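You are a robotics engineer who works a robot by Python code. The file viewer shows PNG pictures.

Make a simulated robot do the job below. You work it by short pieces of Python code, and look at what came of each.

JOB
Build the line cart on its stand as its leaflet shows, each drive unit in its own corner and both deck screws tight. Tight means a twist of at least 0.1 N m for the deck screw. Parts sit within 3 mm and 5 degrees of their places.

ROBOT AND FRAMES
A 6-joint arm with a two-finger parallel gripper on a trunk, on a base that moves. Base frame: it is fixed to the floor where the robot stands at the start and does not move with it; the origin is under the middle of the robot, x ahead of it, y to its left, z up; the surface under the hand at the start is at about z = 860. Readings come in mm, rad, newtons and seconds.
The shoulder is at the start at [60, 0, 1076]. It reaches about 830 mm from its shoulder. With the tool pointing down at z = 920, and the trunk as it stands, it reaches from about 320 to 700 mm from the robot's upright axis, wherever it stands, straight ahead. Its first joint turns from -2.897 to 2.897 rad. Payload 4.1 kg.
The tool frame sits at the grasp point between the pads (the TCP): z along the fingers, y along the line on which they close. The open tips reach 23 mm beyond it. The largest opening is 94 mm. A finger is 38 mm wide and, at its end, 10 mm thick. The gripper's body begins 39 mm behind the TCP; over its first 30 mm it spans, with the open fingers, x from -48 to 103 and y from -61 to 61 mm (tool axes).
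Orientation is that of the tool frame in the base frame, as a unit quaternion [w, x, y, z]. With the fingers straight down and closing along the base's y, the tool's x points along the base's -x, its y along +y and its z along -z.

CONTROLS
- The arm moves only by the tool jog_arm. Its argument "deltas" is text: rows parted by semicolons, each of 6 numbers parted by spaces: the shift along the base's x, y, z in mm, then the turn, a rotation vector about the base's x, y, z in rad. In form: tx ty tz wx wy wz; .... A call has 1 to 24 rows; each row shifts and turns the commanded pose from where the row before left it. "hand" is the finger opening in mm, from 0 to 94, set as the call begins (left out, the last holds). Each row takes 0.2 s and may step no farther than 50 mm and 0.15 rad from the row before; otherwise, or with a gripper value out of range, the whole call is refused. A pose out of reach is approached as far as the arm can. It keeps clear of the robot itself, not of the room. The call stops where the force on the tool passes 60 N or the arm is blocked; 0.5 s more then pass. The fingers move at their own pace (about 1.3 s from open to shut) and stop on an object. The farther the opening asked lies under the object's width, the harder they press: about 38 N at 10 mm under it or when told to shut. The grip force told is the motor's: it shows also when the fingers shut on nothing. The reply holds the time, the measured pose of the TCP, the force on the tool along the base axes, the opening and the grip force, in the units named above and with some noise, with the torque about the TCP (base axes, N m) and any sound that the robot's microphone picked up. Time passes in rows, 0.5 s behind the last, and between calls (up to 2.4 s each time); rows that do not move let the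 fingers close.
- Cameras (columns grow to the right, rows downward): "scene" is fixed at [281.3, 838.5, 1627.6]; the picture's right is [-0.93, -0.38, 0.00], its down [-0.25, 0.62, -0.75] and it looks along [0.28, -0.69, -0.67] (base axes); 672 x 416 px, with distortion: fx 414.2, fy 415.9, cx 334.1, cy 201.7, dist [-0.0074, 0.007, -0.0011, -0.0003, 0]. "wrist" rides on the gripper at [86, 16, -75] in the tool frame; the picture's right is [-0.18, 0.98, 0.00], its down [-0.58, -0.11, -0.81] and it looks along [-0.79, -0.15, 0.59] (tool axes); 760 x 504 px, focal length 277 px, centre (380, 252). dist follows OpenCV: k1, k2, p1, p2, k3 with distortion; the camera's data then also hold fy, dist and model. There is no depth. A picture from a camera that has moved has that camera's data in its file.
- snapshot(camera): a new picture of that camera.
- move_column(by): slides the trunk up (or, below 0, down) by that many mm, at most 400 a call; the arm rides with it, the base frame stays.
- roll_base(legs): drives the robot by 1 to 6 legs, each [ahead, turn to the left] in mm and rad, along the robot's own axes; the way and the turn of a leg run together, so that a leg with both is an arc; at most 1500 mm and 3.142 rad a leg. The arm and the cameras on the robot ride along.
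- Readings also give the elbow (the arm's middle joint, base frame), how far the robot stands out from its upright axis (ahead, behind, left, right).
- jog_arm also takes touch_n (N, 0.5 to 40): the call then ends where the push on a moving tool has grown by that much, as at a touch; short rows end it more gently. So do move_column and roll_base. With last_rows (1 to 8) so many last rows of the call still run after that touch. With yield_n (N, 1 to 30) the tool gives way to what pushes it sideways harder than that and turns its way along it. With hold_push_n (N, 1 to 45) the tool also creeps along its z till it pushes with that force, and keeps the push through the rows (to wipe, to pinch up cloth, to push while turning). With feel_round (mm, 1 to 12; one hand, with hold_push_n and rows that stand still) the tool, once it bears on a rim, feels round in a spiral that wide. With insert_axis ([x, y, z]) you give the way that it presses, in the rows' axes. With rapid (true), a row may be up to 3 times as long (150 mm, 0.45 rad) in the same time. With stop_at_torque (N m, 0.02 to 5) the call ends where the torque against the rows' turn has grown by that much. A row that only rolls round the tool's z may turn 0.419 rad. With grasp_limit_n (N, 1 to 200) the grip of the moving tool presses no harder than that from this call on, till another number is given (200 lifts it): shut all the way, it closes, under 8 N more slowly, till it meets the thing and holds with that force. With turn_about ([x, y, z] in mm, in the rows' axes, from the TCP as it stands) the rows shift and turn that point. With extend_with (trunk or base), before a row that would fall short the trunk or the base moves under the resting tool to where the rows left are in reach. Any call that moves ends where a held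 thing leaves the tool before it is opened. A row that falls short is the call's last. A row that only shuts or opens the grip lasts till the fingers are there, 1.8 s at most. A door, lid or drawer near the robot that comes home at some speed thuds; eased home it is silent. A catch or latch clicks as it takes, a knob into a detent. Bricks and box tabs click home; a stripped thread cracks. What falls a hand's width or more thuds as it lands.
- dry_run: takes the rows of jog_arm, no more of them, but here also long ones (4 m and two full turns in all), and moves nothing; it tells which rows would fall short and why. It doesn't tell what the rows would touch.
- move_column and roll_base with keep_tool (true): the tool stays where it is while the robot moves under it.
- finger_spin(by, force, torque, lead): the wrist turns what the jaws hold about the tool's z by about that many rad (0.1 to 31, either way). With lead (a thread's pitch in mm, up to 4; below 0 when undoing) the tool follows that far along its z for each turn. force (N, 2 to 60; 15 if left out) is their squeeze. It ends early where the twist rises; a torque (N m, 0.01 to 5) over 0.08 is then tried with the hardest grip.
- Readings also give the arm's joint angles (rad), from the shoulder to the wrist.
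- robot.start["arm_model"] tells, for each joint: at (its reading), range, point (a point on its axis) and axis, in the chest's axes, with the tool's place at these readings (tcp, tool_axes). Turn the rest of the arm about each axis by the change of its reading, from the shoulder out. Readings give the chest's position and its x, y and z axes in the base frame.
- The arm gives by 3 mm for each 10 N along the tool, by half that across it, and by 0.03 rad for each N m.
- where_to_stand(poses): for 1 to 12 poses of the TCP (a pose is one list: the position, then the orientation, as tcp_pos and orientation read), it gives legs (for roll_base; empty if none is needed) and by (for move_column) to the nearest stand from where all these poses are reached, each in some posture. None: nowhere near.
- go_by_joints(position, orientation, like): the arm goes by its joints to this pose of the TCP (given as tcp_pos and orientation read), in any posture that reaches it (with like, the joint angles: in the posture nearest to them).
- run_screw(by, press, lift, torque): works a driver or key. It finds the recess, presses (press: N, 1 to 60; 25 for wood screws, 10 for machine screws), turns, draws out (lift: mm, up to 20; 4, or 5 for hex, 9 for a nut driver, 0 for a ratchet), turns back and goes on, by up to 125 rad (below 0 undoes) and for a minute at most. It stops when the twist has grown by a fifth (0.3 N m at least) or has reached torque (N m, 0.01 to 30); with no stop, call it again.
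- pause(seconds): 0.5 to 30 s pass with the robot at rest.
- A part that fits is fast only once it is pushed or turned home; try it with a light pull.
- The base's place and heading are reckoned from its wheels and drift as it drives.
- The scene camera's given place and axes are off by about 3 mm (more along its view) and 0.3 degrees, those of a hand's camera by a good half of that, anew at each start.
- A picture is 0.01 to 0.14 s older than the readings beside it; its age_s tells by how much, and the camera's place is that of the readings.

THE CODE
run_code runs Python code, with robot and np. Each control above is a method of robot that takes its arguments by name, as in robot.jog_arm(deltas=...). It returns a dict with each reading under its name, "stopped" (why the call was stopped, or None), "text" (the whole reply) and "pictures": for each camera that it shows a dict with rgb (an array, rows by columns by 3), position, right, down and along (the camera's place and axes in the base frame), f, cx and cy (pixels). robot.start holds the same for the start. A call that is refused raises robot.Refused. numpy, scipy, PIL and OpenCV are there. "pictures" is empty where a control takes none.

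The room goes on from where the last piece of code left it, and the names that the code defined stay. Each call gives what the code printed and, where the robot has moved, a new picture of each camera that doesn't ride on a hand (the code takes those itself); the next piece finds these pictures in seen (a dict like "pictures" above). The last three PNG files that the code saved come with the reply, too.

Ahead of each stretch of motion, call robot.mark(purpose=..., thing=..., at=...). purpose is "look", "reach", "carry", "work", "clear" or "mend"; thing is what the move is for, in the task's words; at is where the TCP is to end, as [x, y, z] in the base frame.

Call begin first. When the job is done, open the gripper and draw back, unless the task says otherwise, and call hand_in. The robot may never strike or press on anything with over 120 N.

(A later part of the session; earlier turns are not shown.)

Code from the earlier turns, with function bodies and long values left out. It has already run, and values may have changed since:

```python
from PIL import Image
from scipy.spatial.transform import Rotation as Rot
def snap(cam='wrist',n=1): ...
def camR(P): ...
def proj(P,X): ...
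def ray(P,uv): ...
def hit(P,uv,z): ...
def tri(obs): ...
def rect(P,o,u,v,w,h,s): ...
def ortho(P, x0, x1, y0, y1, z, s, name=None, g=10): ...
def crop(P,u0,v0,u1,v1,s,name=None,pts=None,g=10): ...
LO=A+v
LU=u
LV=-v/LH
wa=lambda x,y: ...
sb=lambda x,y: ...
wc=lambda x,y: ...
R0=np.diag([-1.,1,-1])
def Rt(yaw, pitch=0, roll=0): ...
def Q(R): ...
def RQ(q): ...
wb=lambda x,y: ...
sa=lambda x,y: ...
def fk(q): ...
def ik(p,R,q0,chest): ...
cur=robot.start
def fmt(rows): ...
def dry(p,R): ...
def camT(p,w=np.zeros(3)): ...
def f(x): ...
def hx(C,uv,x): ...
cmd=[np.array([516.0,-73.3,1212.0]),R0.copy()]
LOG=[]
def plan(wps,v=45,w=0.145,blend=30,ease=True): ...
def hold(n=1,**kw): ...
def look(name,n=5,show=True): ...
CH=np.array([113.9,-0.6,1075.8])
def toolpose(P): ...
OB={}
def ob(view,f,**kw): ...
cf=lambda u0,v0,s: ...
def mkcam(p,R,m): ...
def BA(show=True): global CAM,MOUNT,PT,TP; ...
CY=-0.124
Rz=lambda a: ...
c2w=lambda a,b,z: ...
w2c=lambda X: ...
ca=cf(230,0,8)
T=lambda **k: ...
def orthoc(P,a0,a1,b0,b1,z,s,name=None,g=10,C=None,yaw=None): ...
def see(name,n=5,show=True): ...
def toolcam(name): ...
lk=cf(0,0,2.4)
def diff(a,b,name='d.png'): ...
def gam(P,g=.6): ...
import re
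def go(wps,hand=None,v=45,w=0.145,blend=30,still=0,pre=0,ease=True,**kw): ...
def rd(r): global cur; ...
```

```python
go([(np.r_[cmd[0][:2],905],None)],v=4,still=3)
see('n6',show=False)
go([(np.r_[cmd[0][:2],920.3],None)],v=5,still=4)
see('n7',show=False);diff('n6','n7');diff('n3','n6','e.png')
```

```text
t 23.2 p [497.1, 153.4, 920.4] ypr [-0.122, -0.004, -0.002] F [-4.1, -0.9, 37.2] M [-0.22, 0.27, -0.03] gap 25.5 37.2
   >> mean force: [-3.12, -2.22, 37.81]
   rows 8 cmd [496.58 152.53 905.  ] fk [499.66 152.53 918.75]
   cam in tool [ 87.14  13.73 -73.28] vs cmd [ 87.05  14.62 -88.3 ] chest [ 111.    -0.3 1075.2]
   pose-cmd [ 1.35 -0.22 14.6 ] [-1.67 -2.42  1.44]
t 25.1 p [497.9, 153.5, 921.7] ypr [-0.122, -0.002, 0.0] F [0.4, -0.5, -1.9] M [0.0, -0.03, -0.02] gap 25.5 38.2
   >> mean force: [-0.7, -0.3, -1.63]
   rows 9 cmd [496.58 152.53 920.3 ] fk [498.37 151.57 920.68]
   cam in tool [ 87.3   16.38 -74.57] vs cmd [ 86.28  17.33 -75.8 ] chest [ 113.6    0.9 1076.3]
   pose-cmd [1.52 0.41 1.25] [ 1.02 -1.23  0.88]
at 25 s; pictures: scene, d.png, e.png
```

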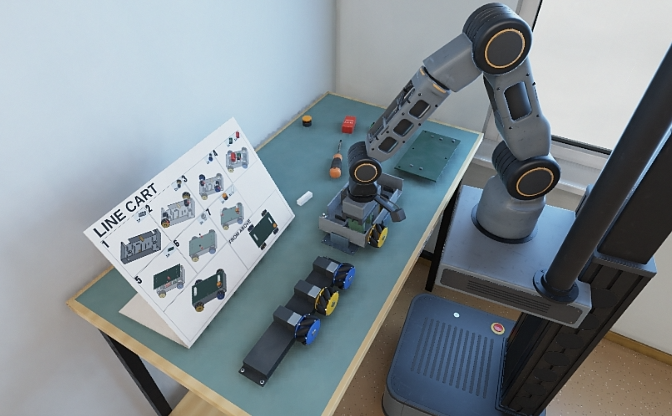

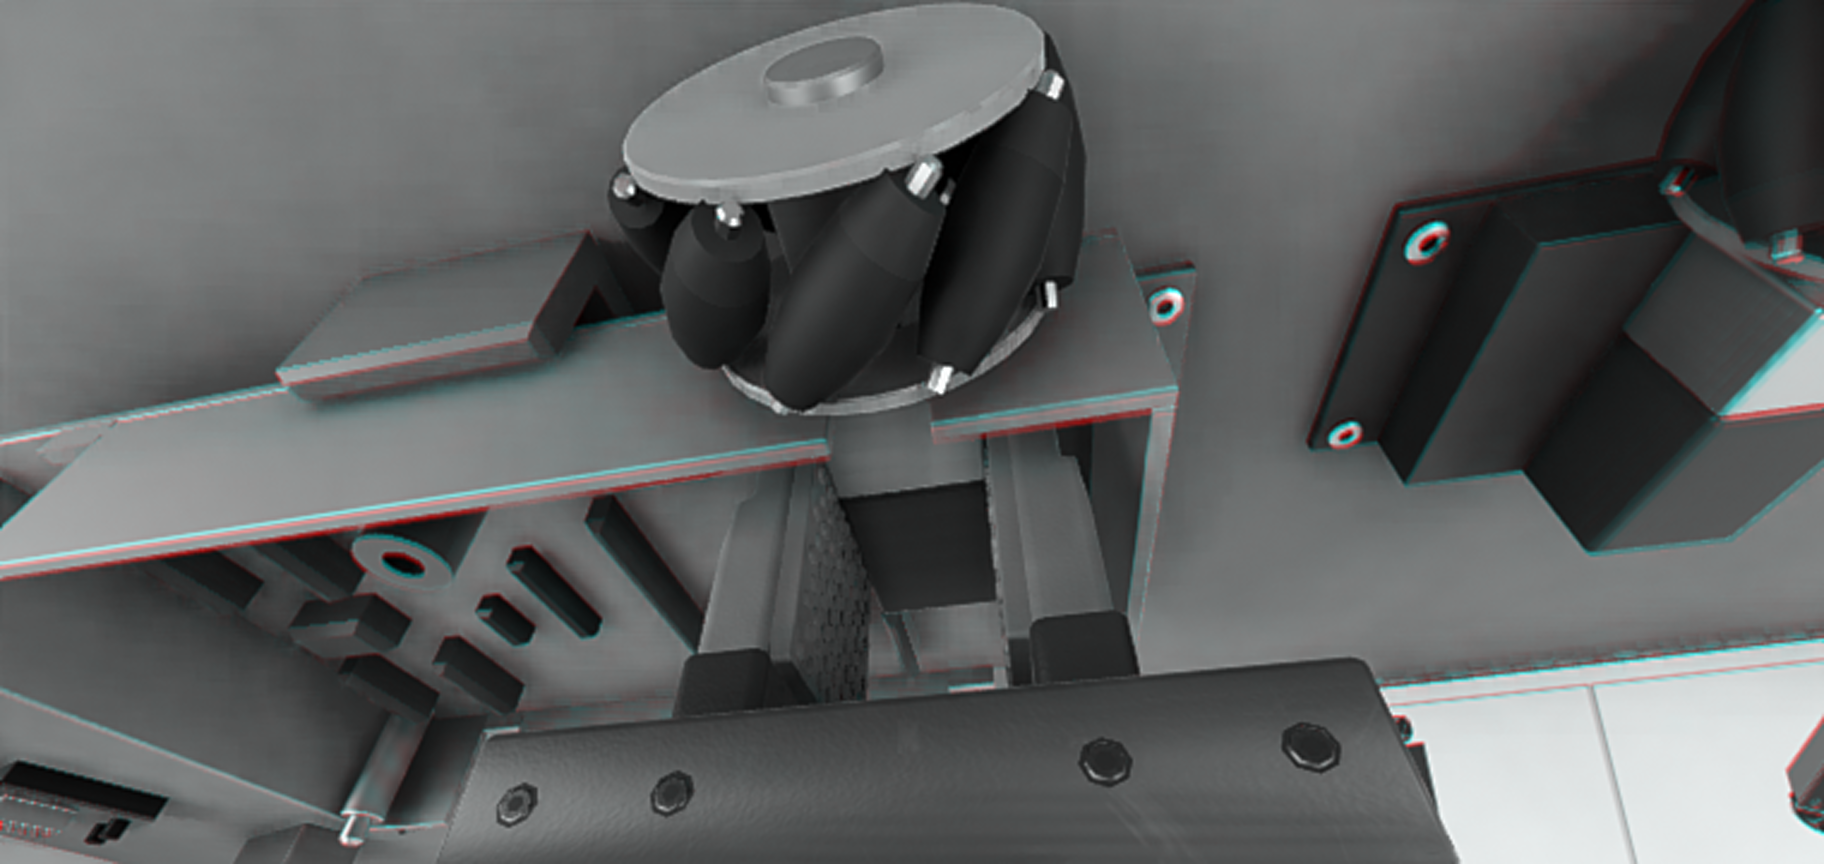

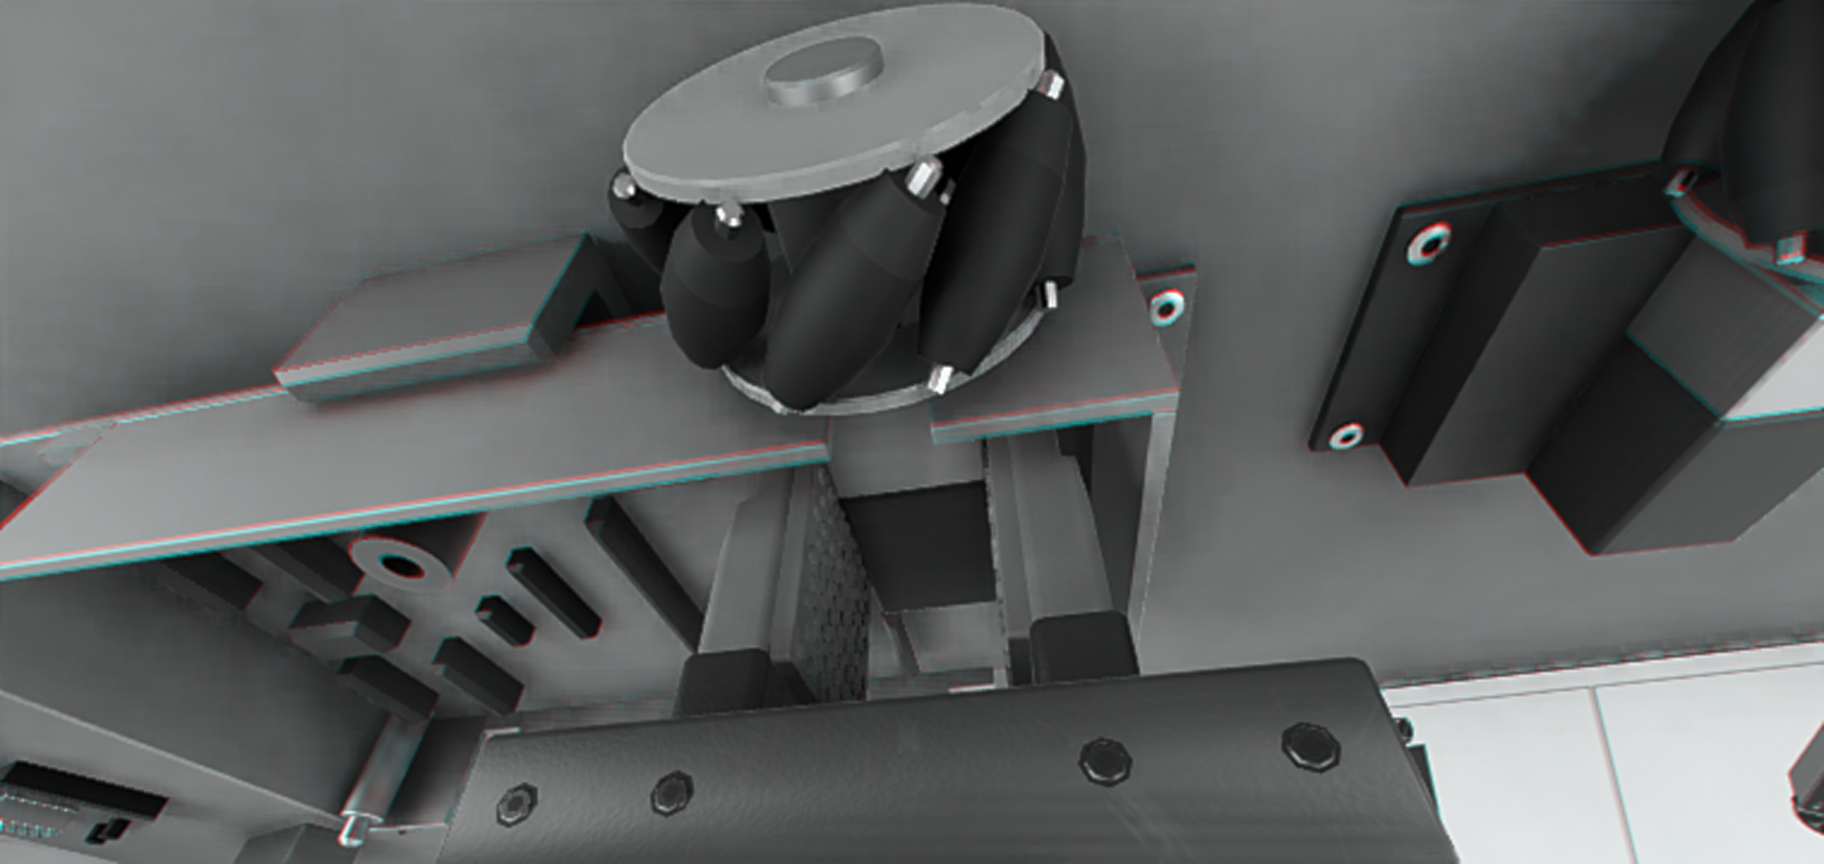

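```python
robot.mark(purpose='clear',thing='yellow drive unit',at=c2w(-33,82,975).tolist())
go([(np.r_[cmd[0][:2],919],None)],hand=33,still=2)
y1=np.array([557.5,519.5,0])+Rz(-.13)@[0.3,-152,0];g1=y1+Rz(-.13)@[7,0,0];print(y1,g1)
robot.mark(purpose='reach',thing='second yellow drive unit',at=[g1[0],g1[1],914.5])
go([(np.r_[cmd[0][:2],975],None),([520,260,1000],Rt(1.45)),(g1+[0,0,975],Rt(np.pi-.131)),(g1+[0,0,955],None)],blend=[15,60,10],w=.22,v=35,rapid=True)
C=see('y1a');orthoc(C,-70,40,-110,110,905.8,7,'a.png',C=y1,yaw=-.13);
```

```text
t 26.0 p [497.7, 154.4, 918.8] ypr [-0.122, -0.004, 0.0] F [-0.3, 0.7, 2.8] M [-0.04, 0.02, -0.02] gap 32.4 0.0
   >> mean force: [-0.33, 0.62, 2.19]
   rows 3 cmd [496.58 152.53 919.  ] fk [498.13 151.45 919.25]
[538.09 368.74   0.  ] [545.03 367.84   0.  ]
t 30.1 p [543.9, 368.3, 955.3] ypr [3.01, 0.002, -0.002] F [-0.3, 0.1, 0.1] M [0.03, -0.01, 0.01] gap 32.8 0.1
   rows 18 cmd [545.03 367.84 955.  ] fk [546.13 366.61 955.88]
   cam in tool [ 86.31  18.25 -74.68] vs cmd [ 84.97  18.19 -75.1 ] chest [ 113.5    0.9 1076.3]
   pose-cmd [-0.87 -0.72  0.76] [ 3.17 -2.08 -0.87]
at 30 s; pictures: scene, look.png, a.png
```

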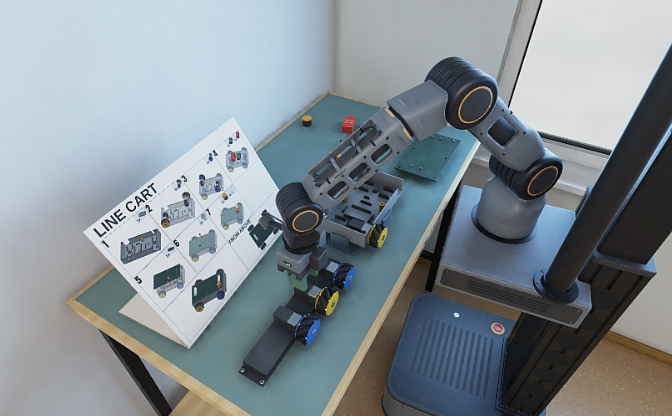

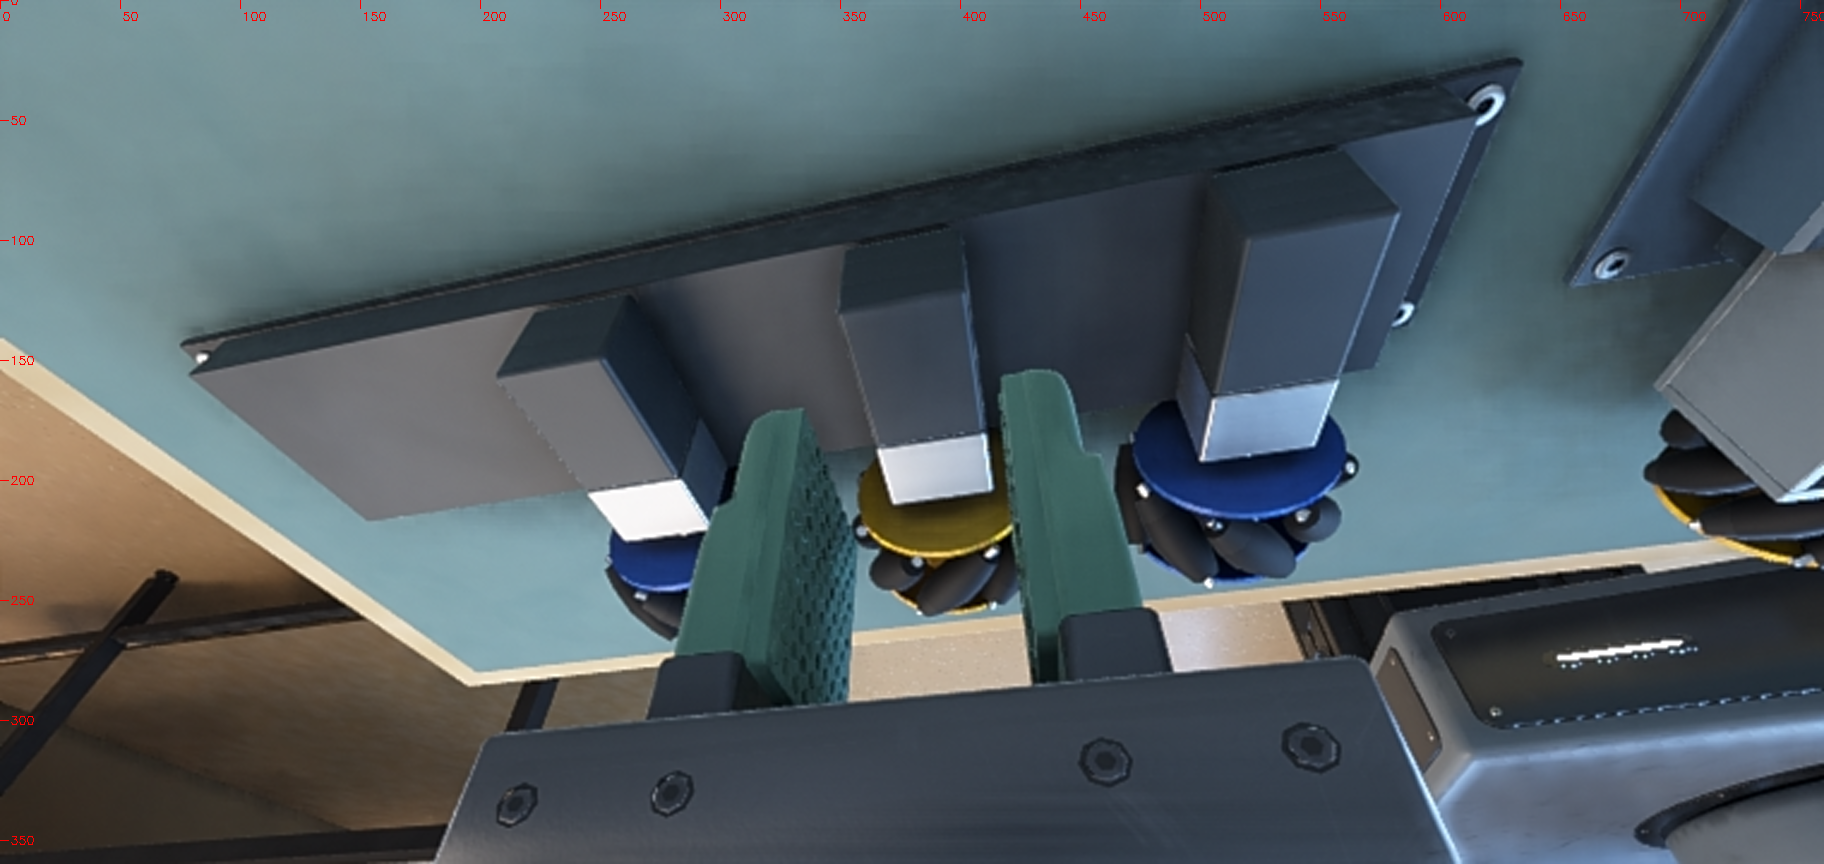

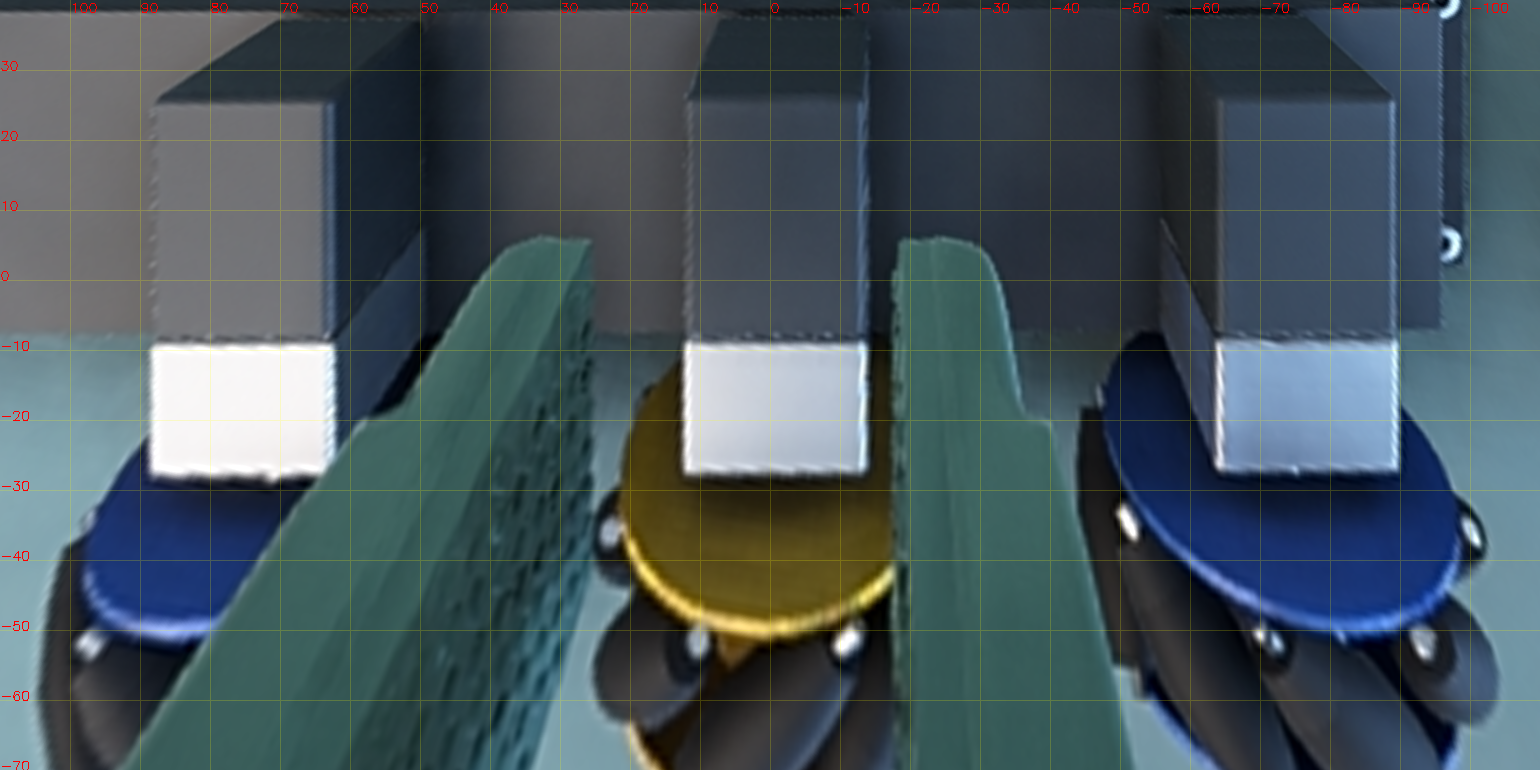

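```python
go([(g1+[0,0,914.3],None)],hand=38,v=20)
hold(1,hand=0)
C=see('y1c',show=False);print(TP['y1c'][0]);ortho(toolcam('y1c'),-40,45,-40,40,905.9-TP['y1c'][0][2],12,'a.png',5);
```

```text
t 31.2 p [545.9, 369.9, 914.7] ypr [3.01, -0.0, -0.002] F [-0.5, 0.6, -0.7] M [0.0, 0.02, -0.02] gap 37.8 0.1
   rows 4 cmd [545.03 367.84 914.3 ] fk [547.58 367.28 914.32]
t 32.0 p [546.0, 369.9, 914.9] ypr [3.012, -0.0, -0.002] F [-0.6, 0.1, 0.8] M [0.0, 0.02, -0.02] gap 25.6 38.8
   >> mean force: [-0.11, 0.0, 0.07]
   cam in tool [ 84.82  17.7  -73.75] vs cmd [ 85.54  15.6  -74.3 ] chest [ 113.6    0.9 1076.3]
   pose-cmd [0.48 0.75 0.35] [ 2.58 -0.53 -0.21]
[545.52 368.58 914.65]
at 32 s; pictures: scene, a.png
```

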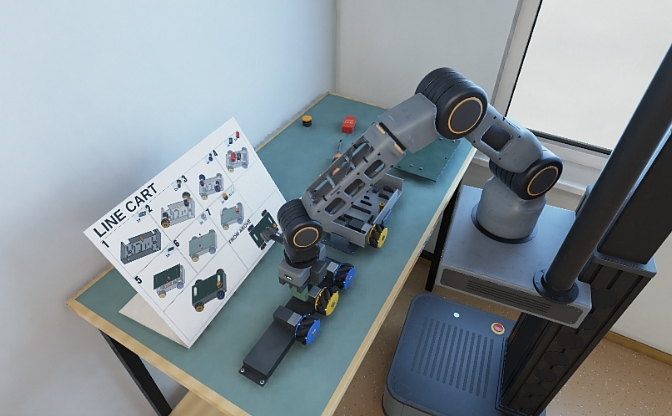

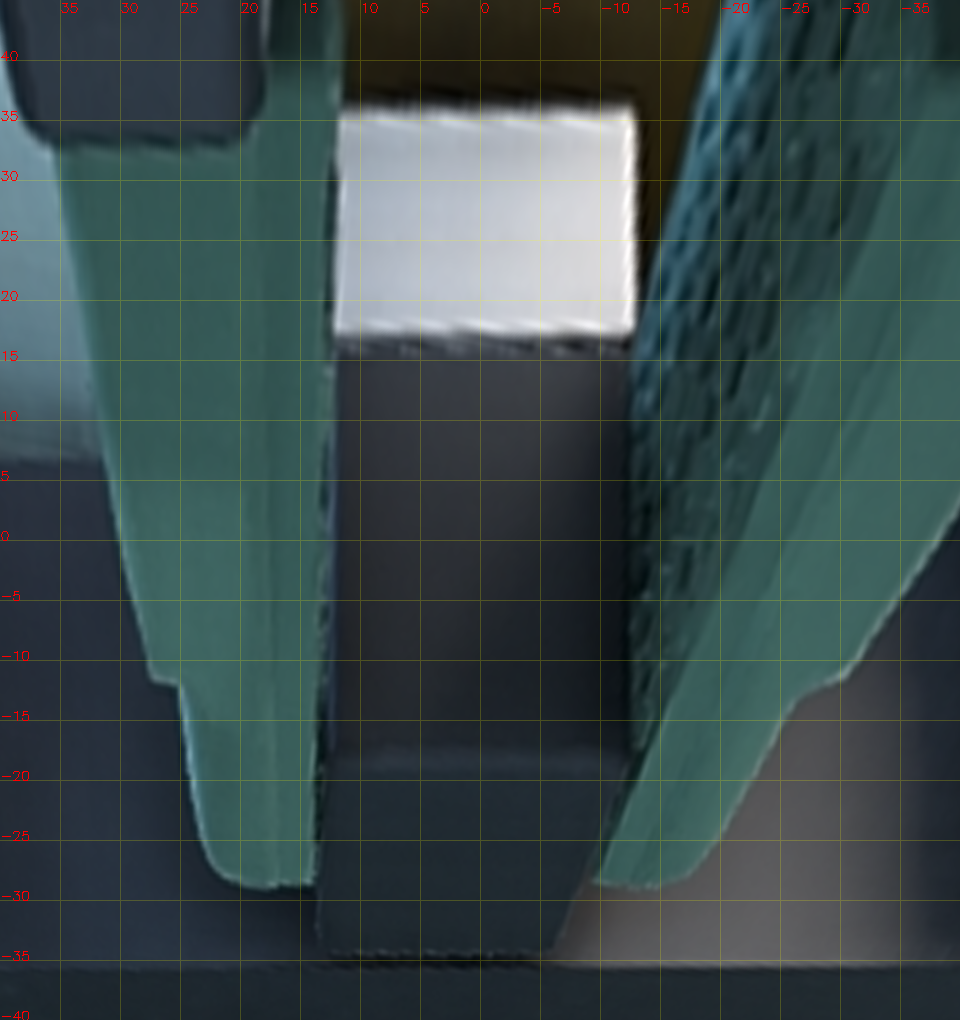

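```python
robot.mark(purpose='carry',thing='second yellow drive unit',at=c2w(25.4,-82,920).tolist())
go([(g1+[0,0,995],None),([535,175,1005],Rt(1.45)),(c2w(24.3,-82,992),Rt(CY))],blend=[20,60],w=.2,v=35,rapid=True)
C=see('f1');print(w2c(TP['f1'][0]));orthoc(C,-70,70,-130,130,924.3,6,'a.png')
Image.fromarray(rect(C,LO+LU*290+LV*20+[4,3,-3],LU,LV,130,110,10)).save('leaf.png')
```

```text
t 36.3 p [533.5, -17.2, 992.8] ypr [-0.124, 0.002, 0.004] F [0.0, 1.0, -1.9] M [0.01, 0.04, 0.02] gap 25.5 38.0
   rows 19 cmd [533.77 -17.18 992.  ] fk [534.66 -18.07 992.8 ]
   cam in tool [ 87.06  16.66 -74.14] vs cmd [ 87.16  16.32 -75.2 ] chest [ 113.5    1.  1076.3]
   pose-cmd [ 0.29 -0.22  0.93] [ 2.59  0.56 -1.02]
[ 24.62 -82.18 992.93]
at 36 s; pictures: scene, look.png, a.png, leaf.png
```

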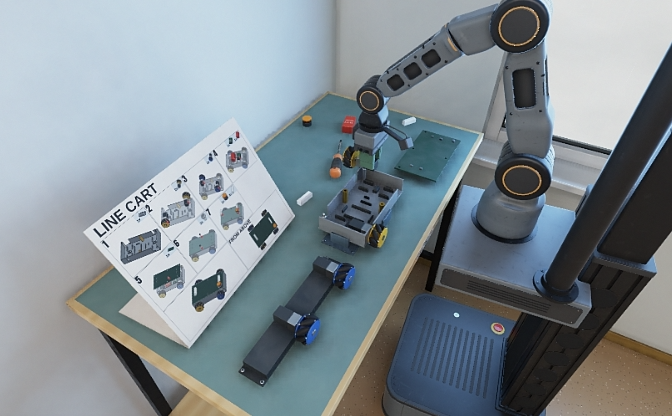

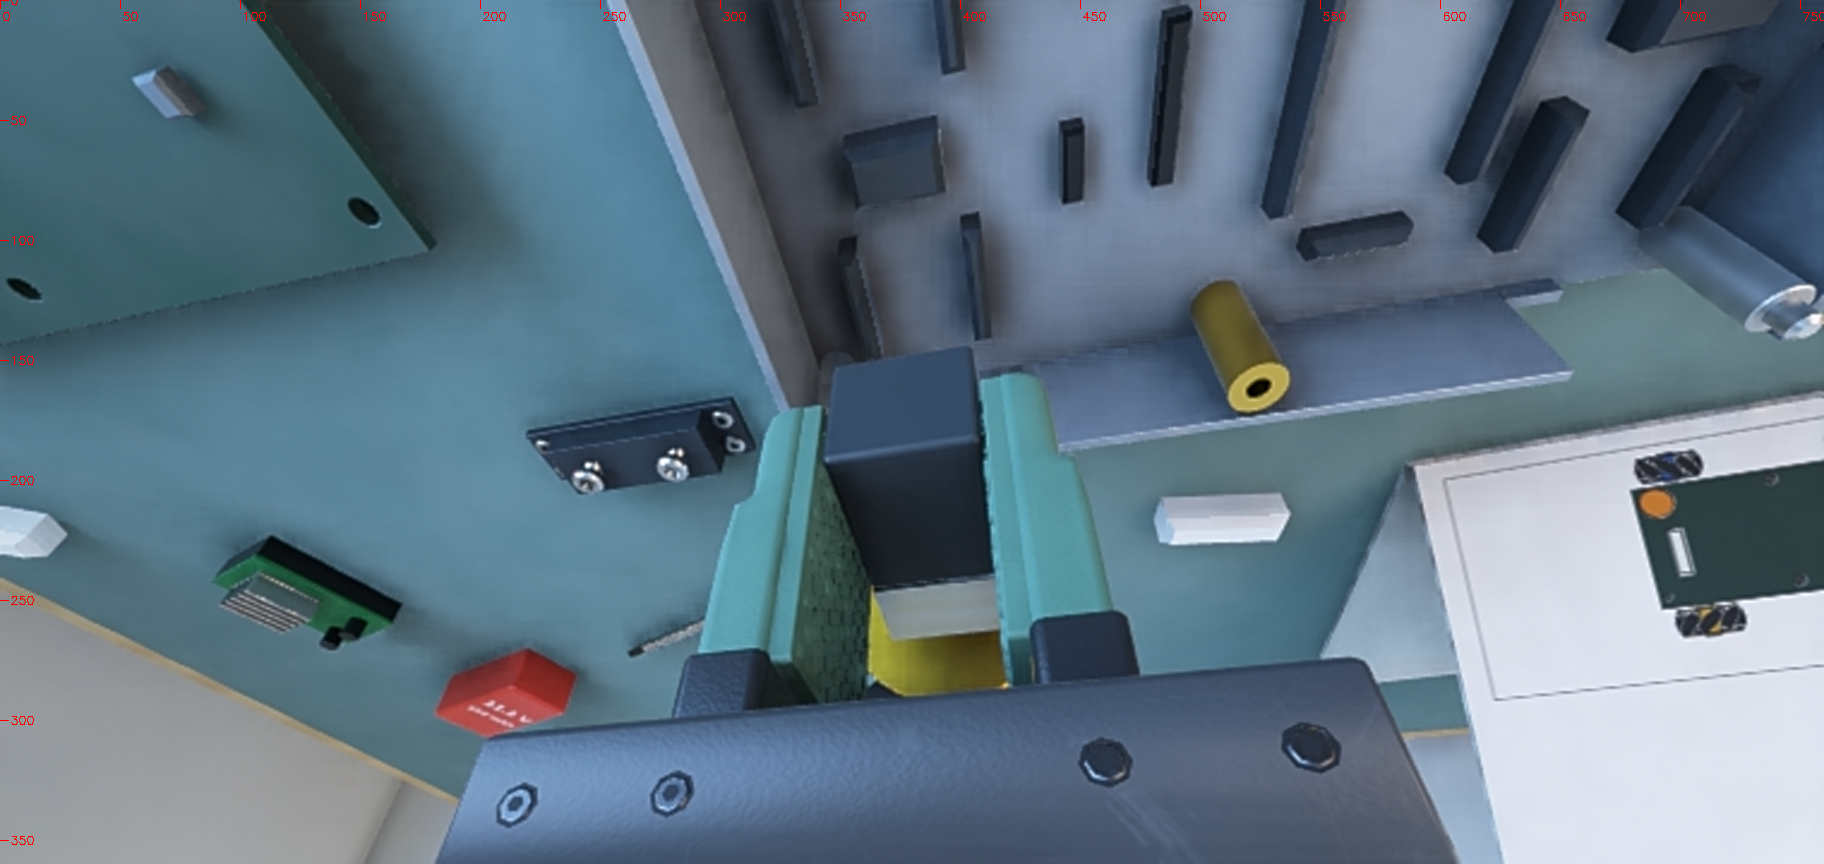

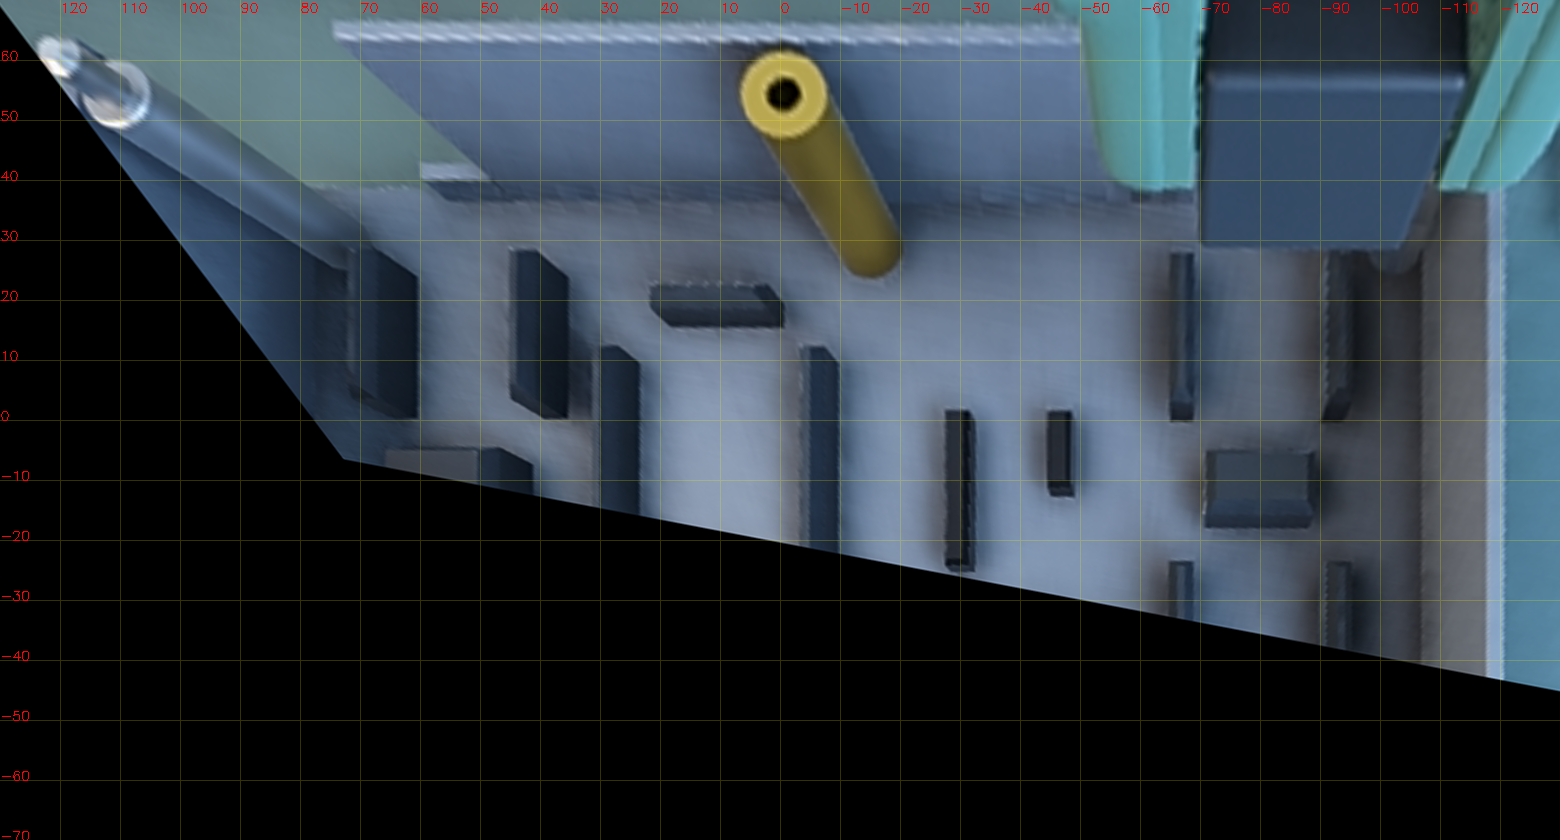

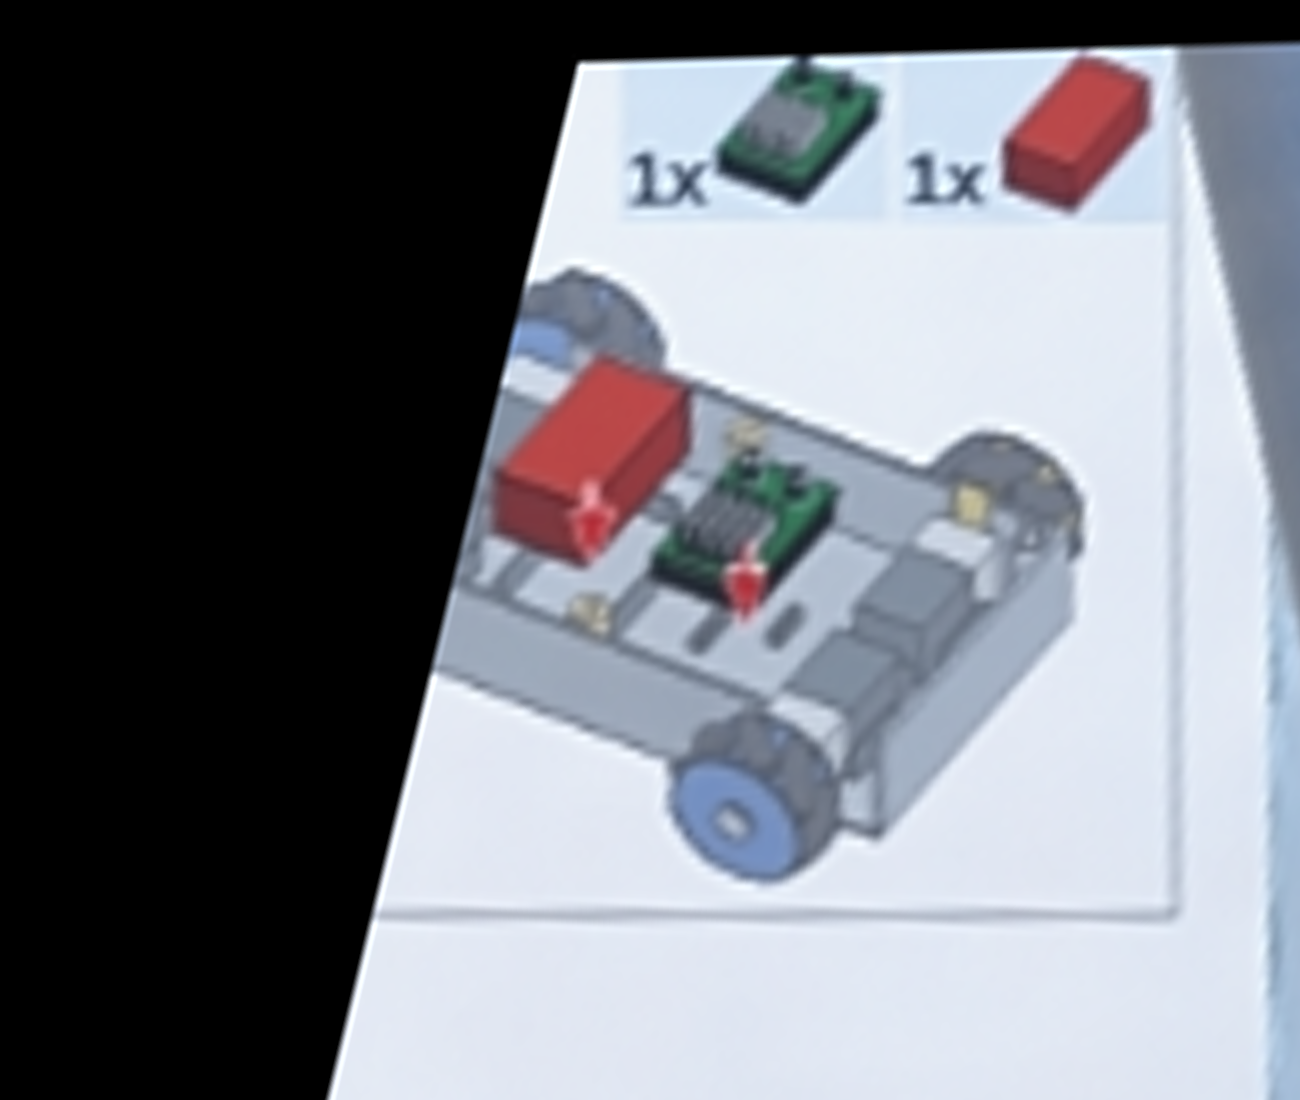

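```python
ortho(toolcam('f1'),-40,45,-40,40,905.9-TP['y1c'][0][2],8,'b.png',5)
go([(c2w(25.1,-82.3,967),None)],v=13)
go([(c2w(25.1,-82.3,950),None),(c2w(25.9,-82.3,936),None),(c2w(25.9,-82.3,916.5),None)],v=5,blend=3,touch_n=14,ease=False)
C=see('f2');print(w2c(TP['f2'][0]));orthoc(C,-70,70,-130,30,924.3,7,'a.png');
```

```text
t 37.2 p [534.1, -16.7, 967.8] ypr [-0.12, 0.002, 0.002] F [0.0, -0.9, -2.0] M [0.0, -0.03, 0.0] gap 25.5 38.0
   rows 2 cmd [534.53 -17.57 967.  ] fk [535.28 -18.12 967.14]
t 39.6 p [535.5, -16.8, 919.6] ypr [-0.122, 0.002, -0.0] F [-1.3, -0.3, 8.2] M [0.0, 0.12, -0.01] gap 25.5 37.8
   rows 11 cmd [535.32 -17.67 916.5 ] fk [536.65 -18.42 919.56]
   cam in tool [ 89.28  15.35 -73.92] vs cmd [ 89.09  16.08 -77.2 ] chest [ 113.1    0.9 1076.4]
   pose-cmd [-0.04  0.15  3.14] [0.08 0.67 1.96]
[ 25.85 -82.16 919.64]
at 40 s; pictures: scene, b.png, look.png, a.png
```

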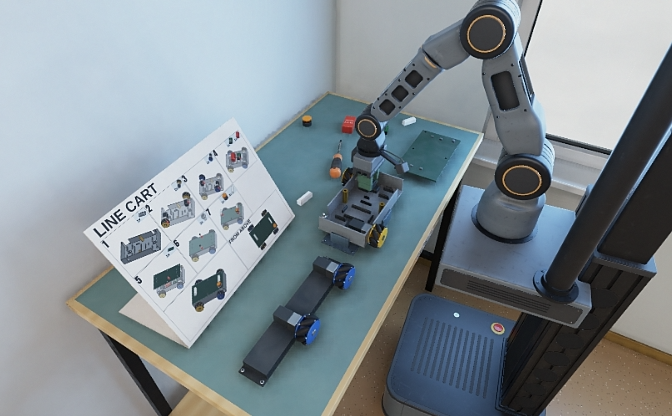

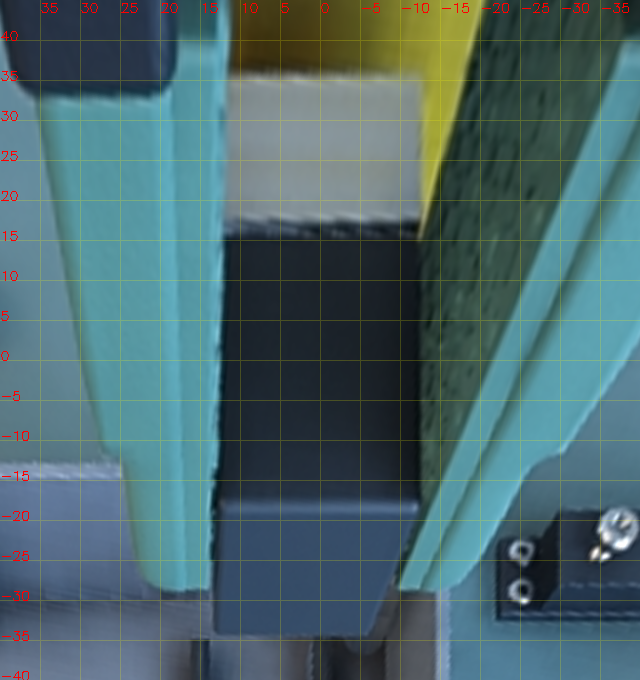

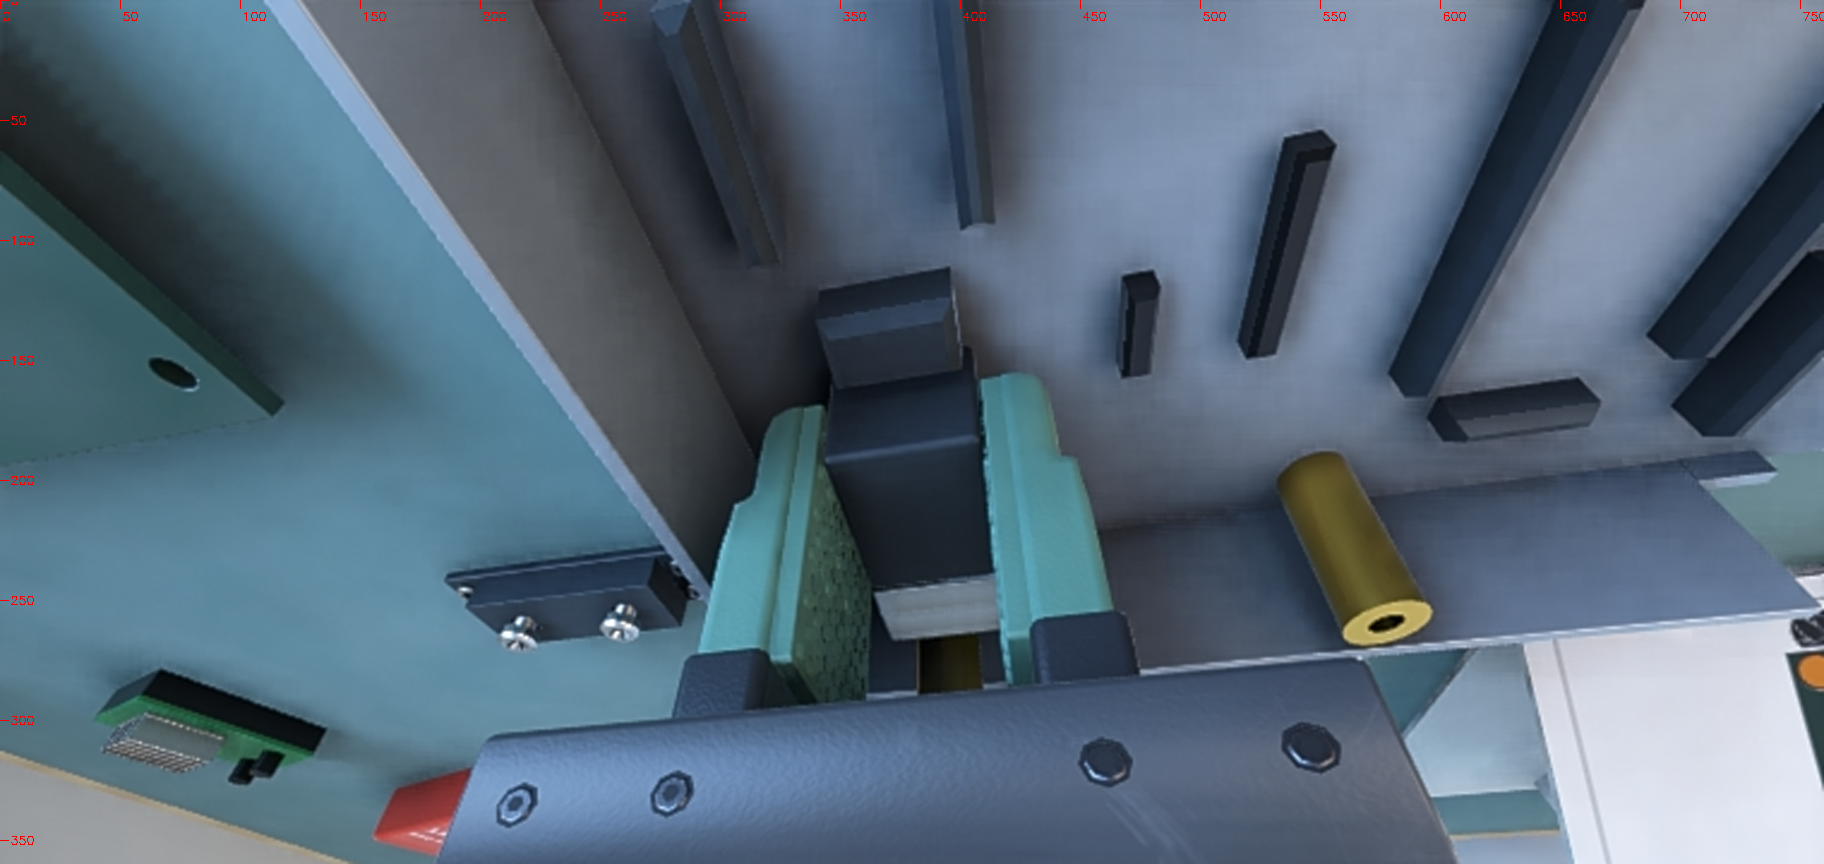

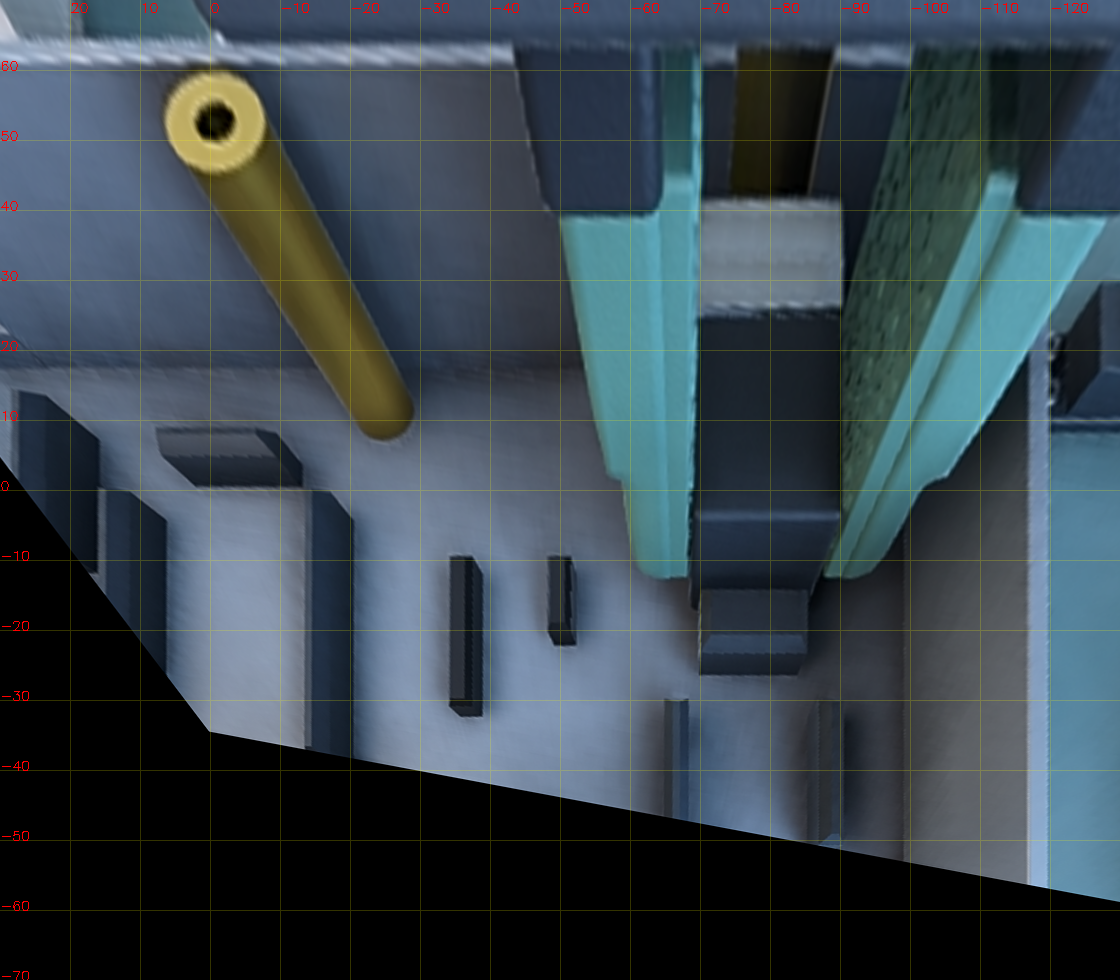

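```python
robot.mark(purpose='clear',thing='second yellow drive unit',at=c2w(25.9,-82,975).tolist())
go([(np.r_[cmd[0][:2],919.5],None)],hand=33,still=1)
b1=y1+Rz(-.13)@[0,-76,0];print(b1)
robot.mark(purpose='reach',thing='blue drive unit',at=[b1[0],b1[1],914.5])
go([(np.r_[cmd[0][:2],978],None),(b1+[0,0,975],Rt(-.13)),(b1+[0,0,940],None)],blend=[20,25],v=40)
C=see('b1a',show=False);orthoc(C,-70,40,-40,110,905.8,7,'a.png',C=b1,yaw=-.13);
```

```text
t 40.4 p [536.8, -16.2, 920.0] ypr [-0.122, 0.002, -0.0] F [-1.0, 0.8, 1.0] M [-0.01, -0.02, 0.01] gap 32.7 0.1
   rows 2 cmd [535.32 -17.67 919.5 ] fk [537.2  -17.72 920.  ]
[528.24 293.38   0.  ]
t 43.1 p [529.6, 296.1, 940.8] ypr [-0.13, 0.004, 0.002] F [-1.3, 0.1, -0.3] M [0.0, -0.01, -0.01] gap 32.7 0.1
   rows 11 cmd [528.24 293.38 940.  ] fk [530.24 293.73 940.94]
   cam in tool [ 89.08  14.94 -74.51] vs cmd [ 87.77  17.69 -75.7 ] chest [ 113.5    1.  1076.3]
   pose-cmd [1.01 1.6  1.08] [ 2.26  2.79 -0.32]
at 43 s; pictures: scene, a.png
```

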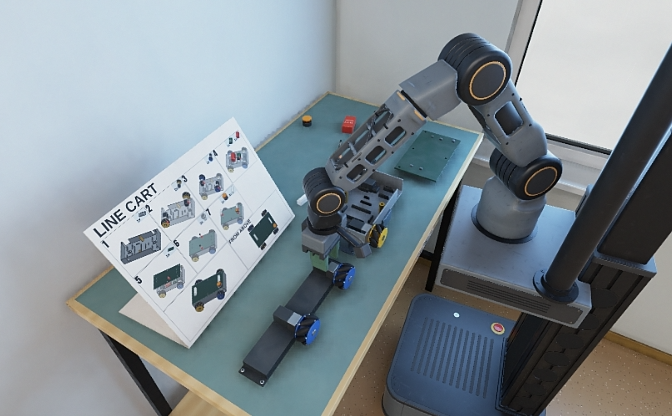

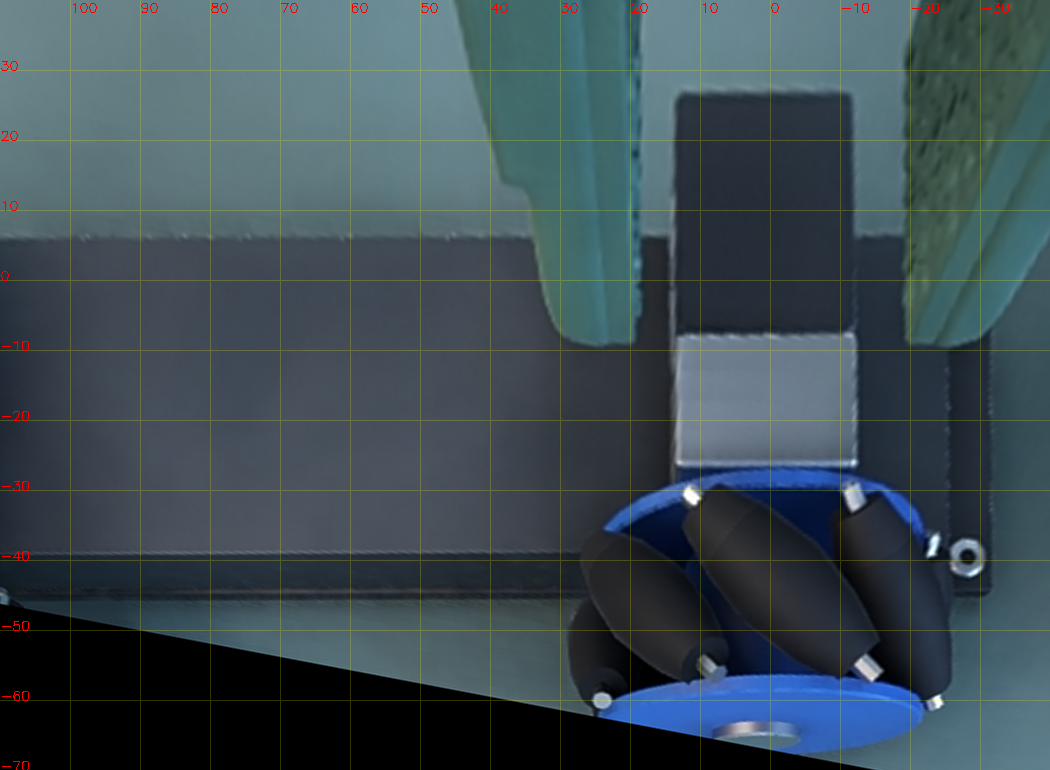

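```python
go([(b1+[-.5,-.7,914],None)],v=15)
hold(1,hand=0)
C=see('b1c',show=False);print(TP['b1c'][0]);dz=905.9-TP['b1c'][0][2]
assert 24<cur['finger_gap']<27
robot.mark(purpose='carry',thing='blue drive unit',at=c2w(-33.5,-82,920).tolist())
go([(b1+[0,0,998],None),(c2w(-33,-82,998),Rt(CY)),(c2w(-33,-82,970),None)],blend=[20,20])
C=see('r1');orthoc(C,-90,70,-135,40,924.3,7,'a.png');ortho(toolcam('r1'),-40,40,-40,40,dz,10,'b.png',5);print(w2c(TP['r1'][0]))
```

```text
t 43.8 p [528.2, 295.3, 912.6] ypr [-0.13, 0.004, 0.002] F [0.3, -0.5, -0.7] M [0.01, -0.05, -0.02] gap 32.7 0.0
   rows 2 cmd [527.74 292.68 914.  ] fk [529.14 292.18 913.07]
t 44.6 p [528.0, 295.3, 912.8] ypr [-0.13, 0.004, 0.002] F [-0.4, 0.0, -0.1] M [0.02, 0.05, 0.02] gap 25.7 38.4
   >> mean force: [0.26, 0.01, 0.0]
   cam in tool [ 87.57  14.94 -75.31] vs cmd [ 87.34  17.44 -74.5 ] chest [ 113.5    0.9 1076.3]
   pose-cmd [ 0.55  1.33 -0.31] [ 2.22  3.19 -1.4 ]
[528.29 294.02 913.69]
t 47.2 p [476.6, -7.4, 968.5] ypr [-0.122, -0.002, 0.0] F [0.9, 0.5, -1.5] M [-0.03, 0.0, -0.01] gap 25.6 38.0
   rows 11 cmd [476.91 -10.09 970.  ] fk [477.01  -9.73 969.19]
   cam in tool [ 87.36  15.26 -74.57] vs cmd [ 88.18  17.72 -72.9 ] chest [ 114.     0.9 1076.3]
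   pose-cmd [-0.19  1.6  -1.05] [-0.19 -1.61  1.06]
[-33.39 -80.44 968.95]
at 47 s; pictures: scene, look.png, a.png, b.png
```

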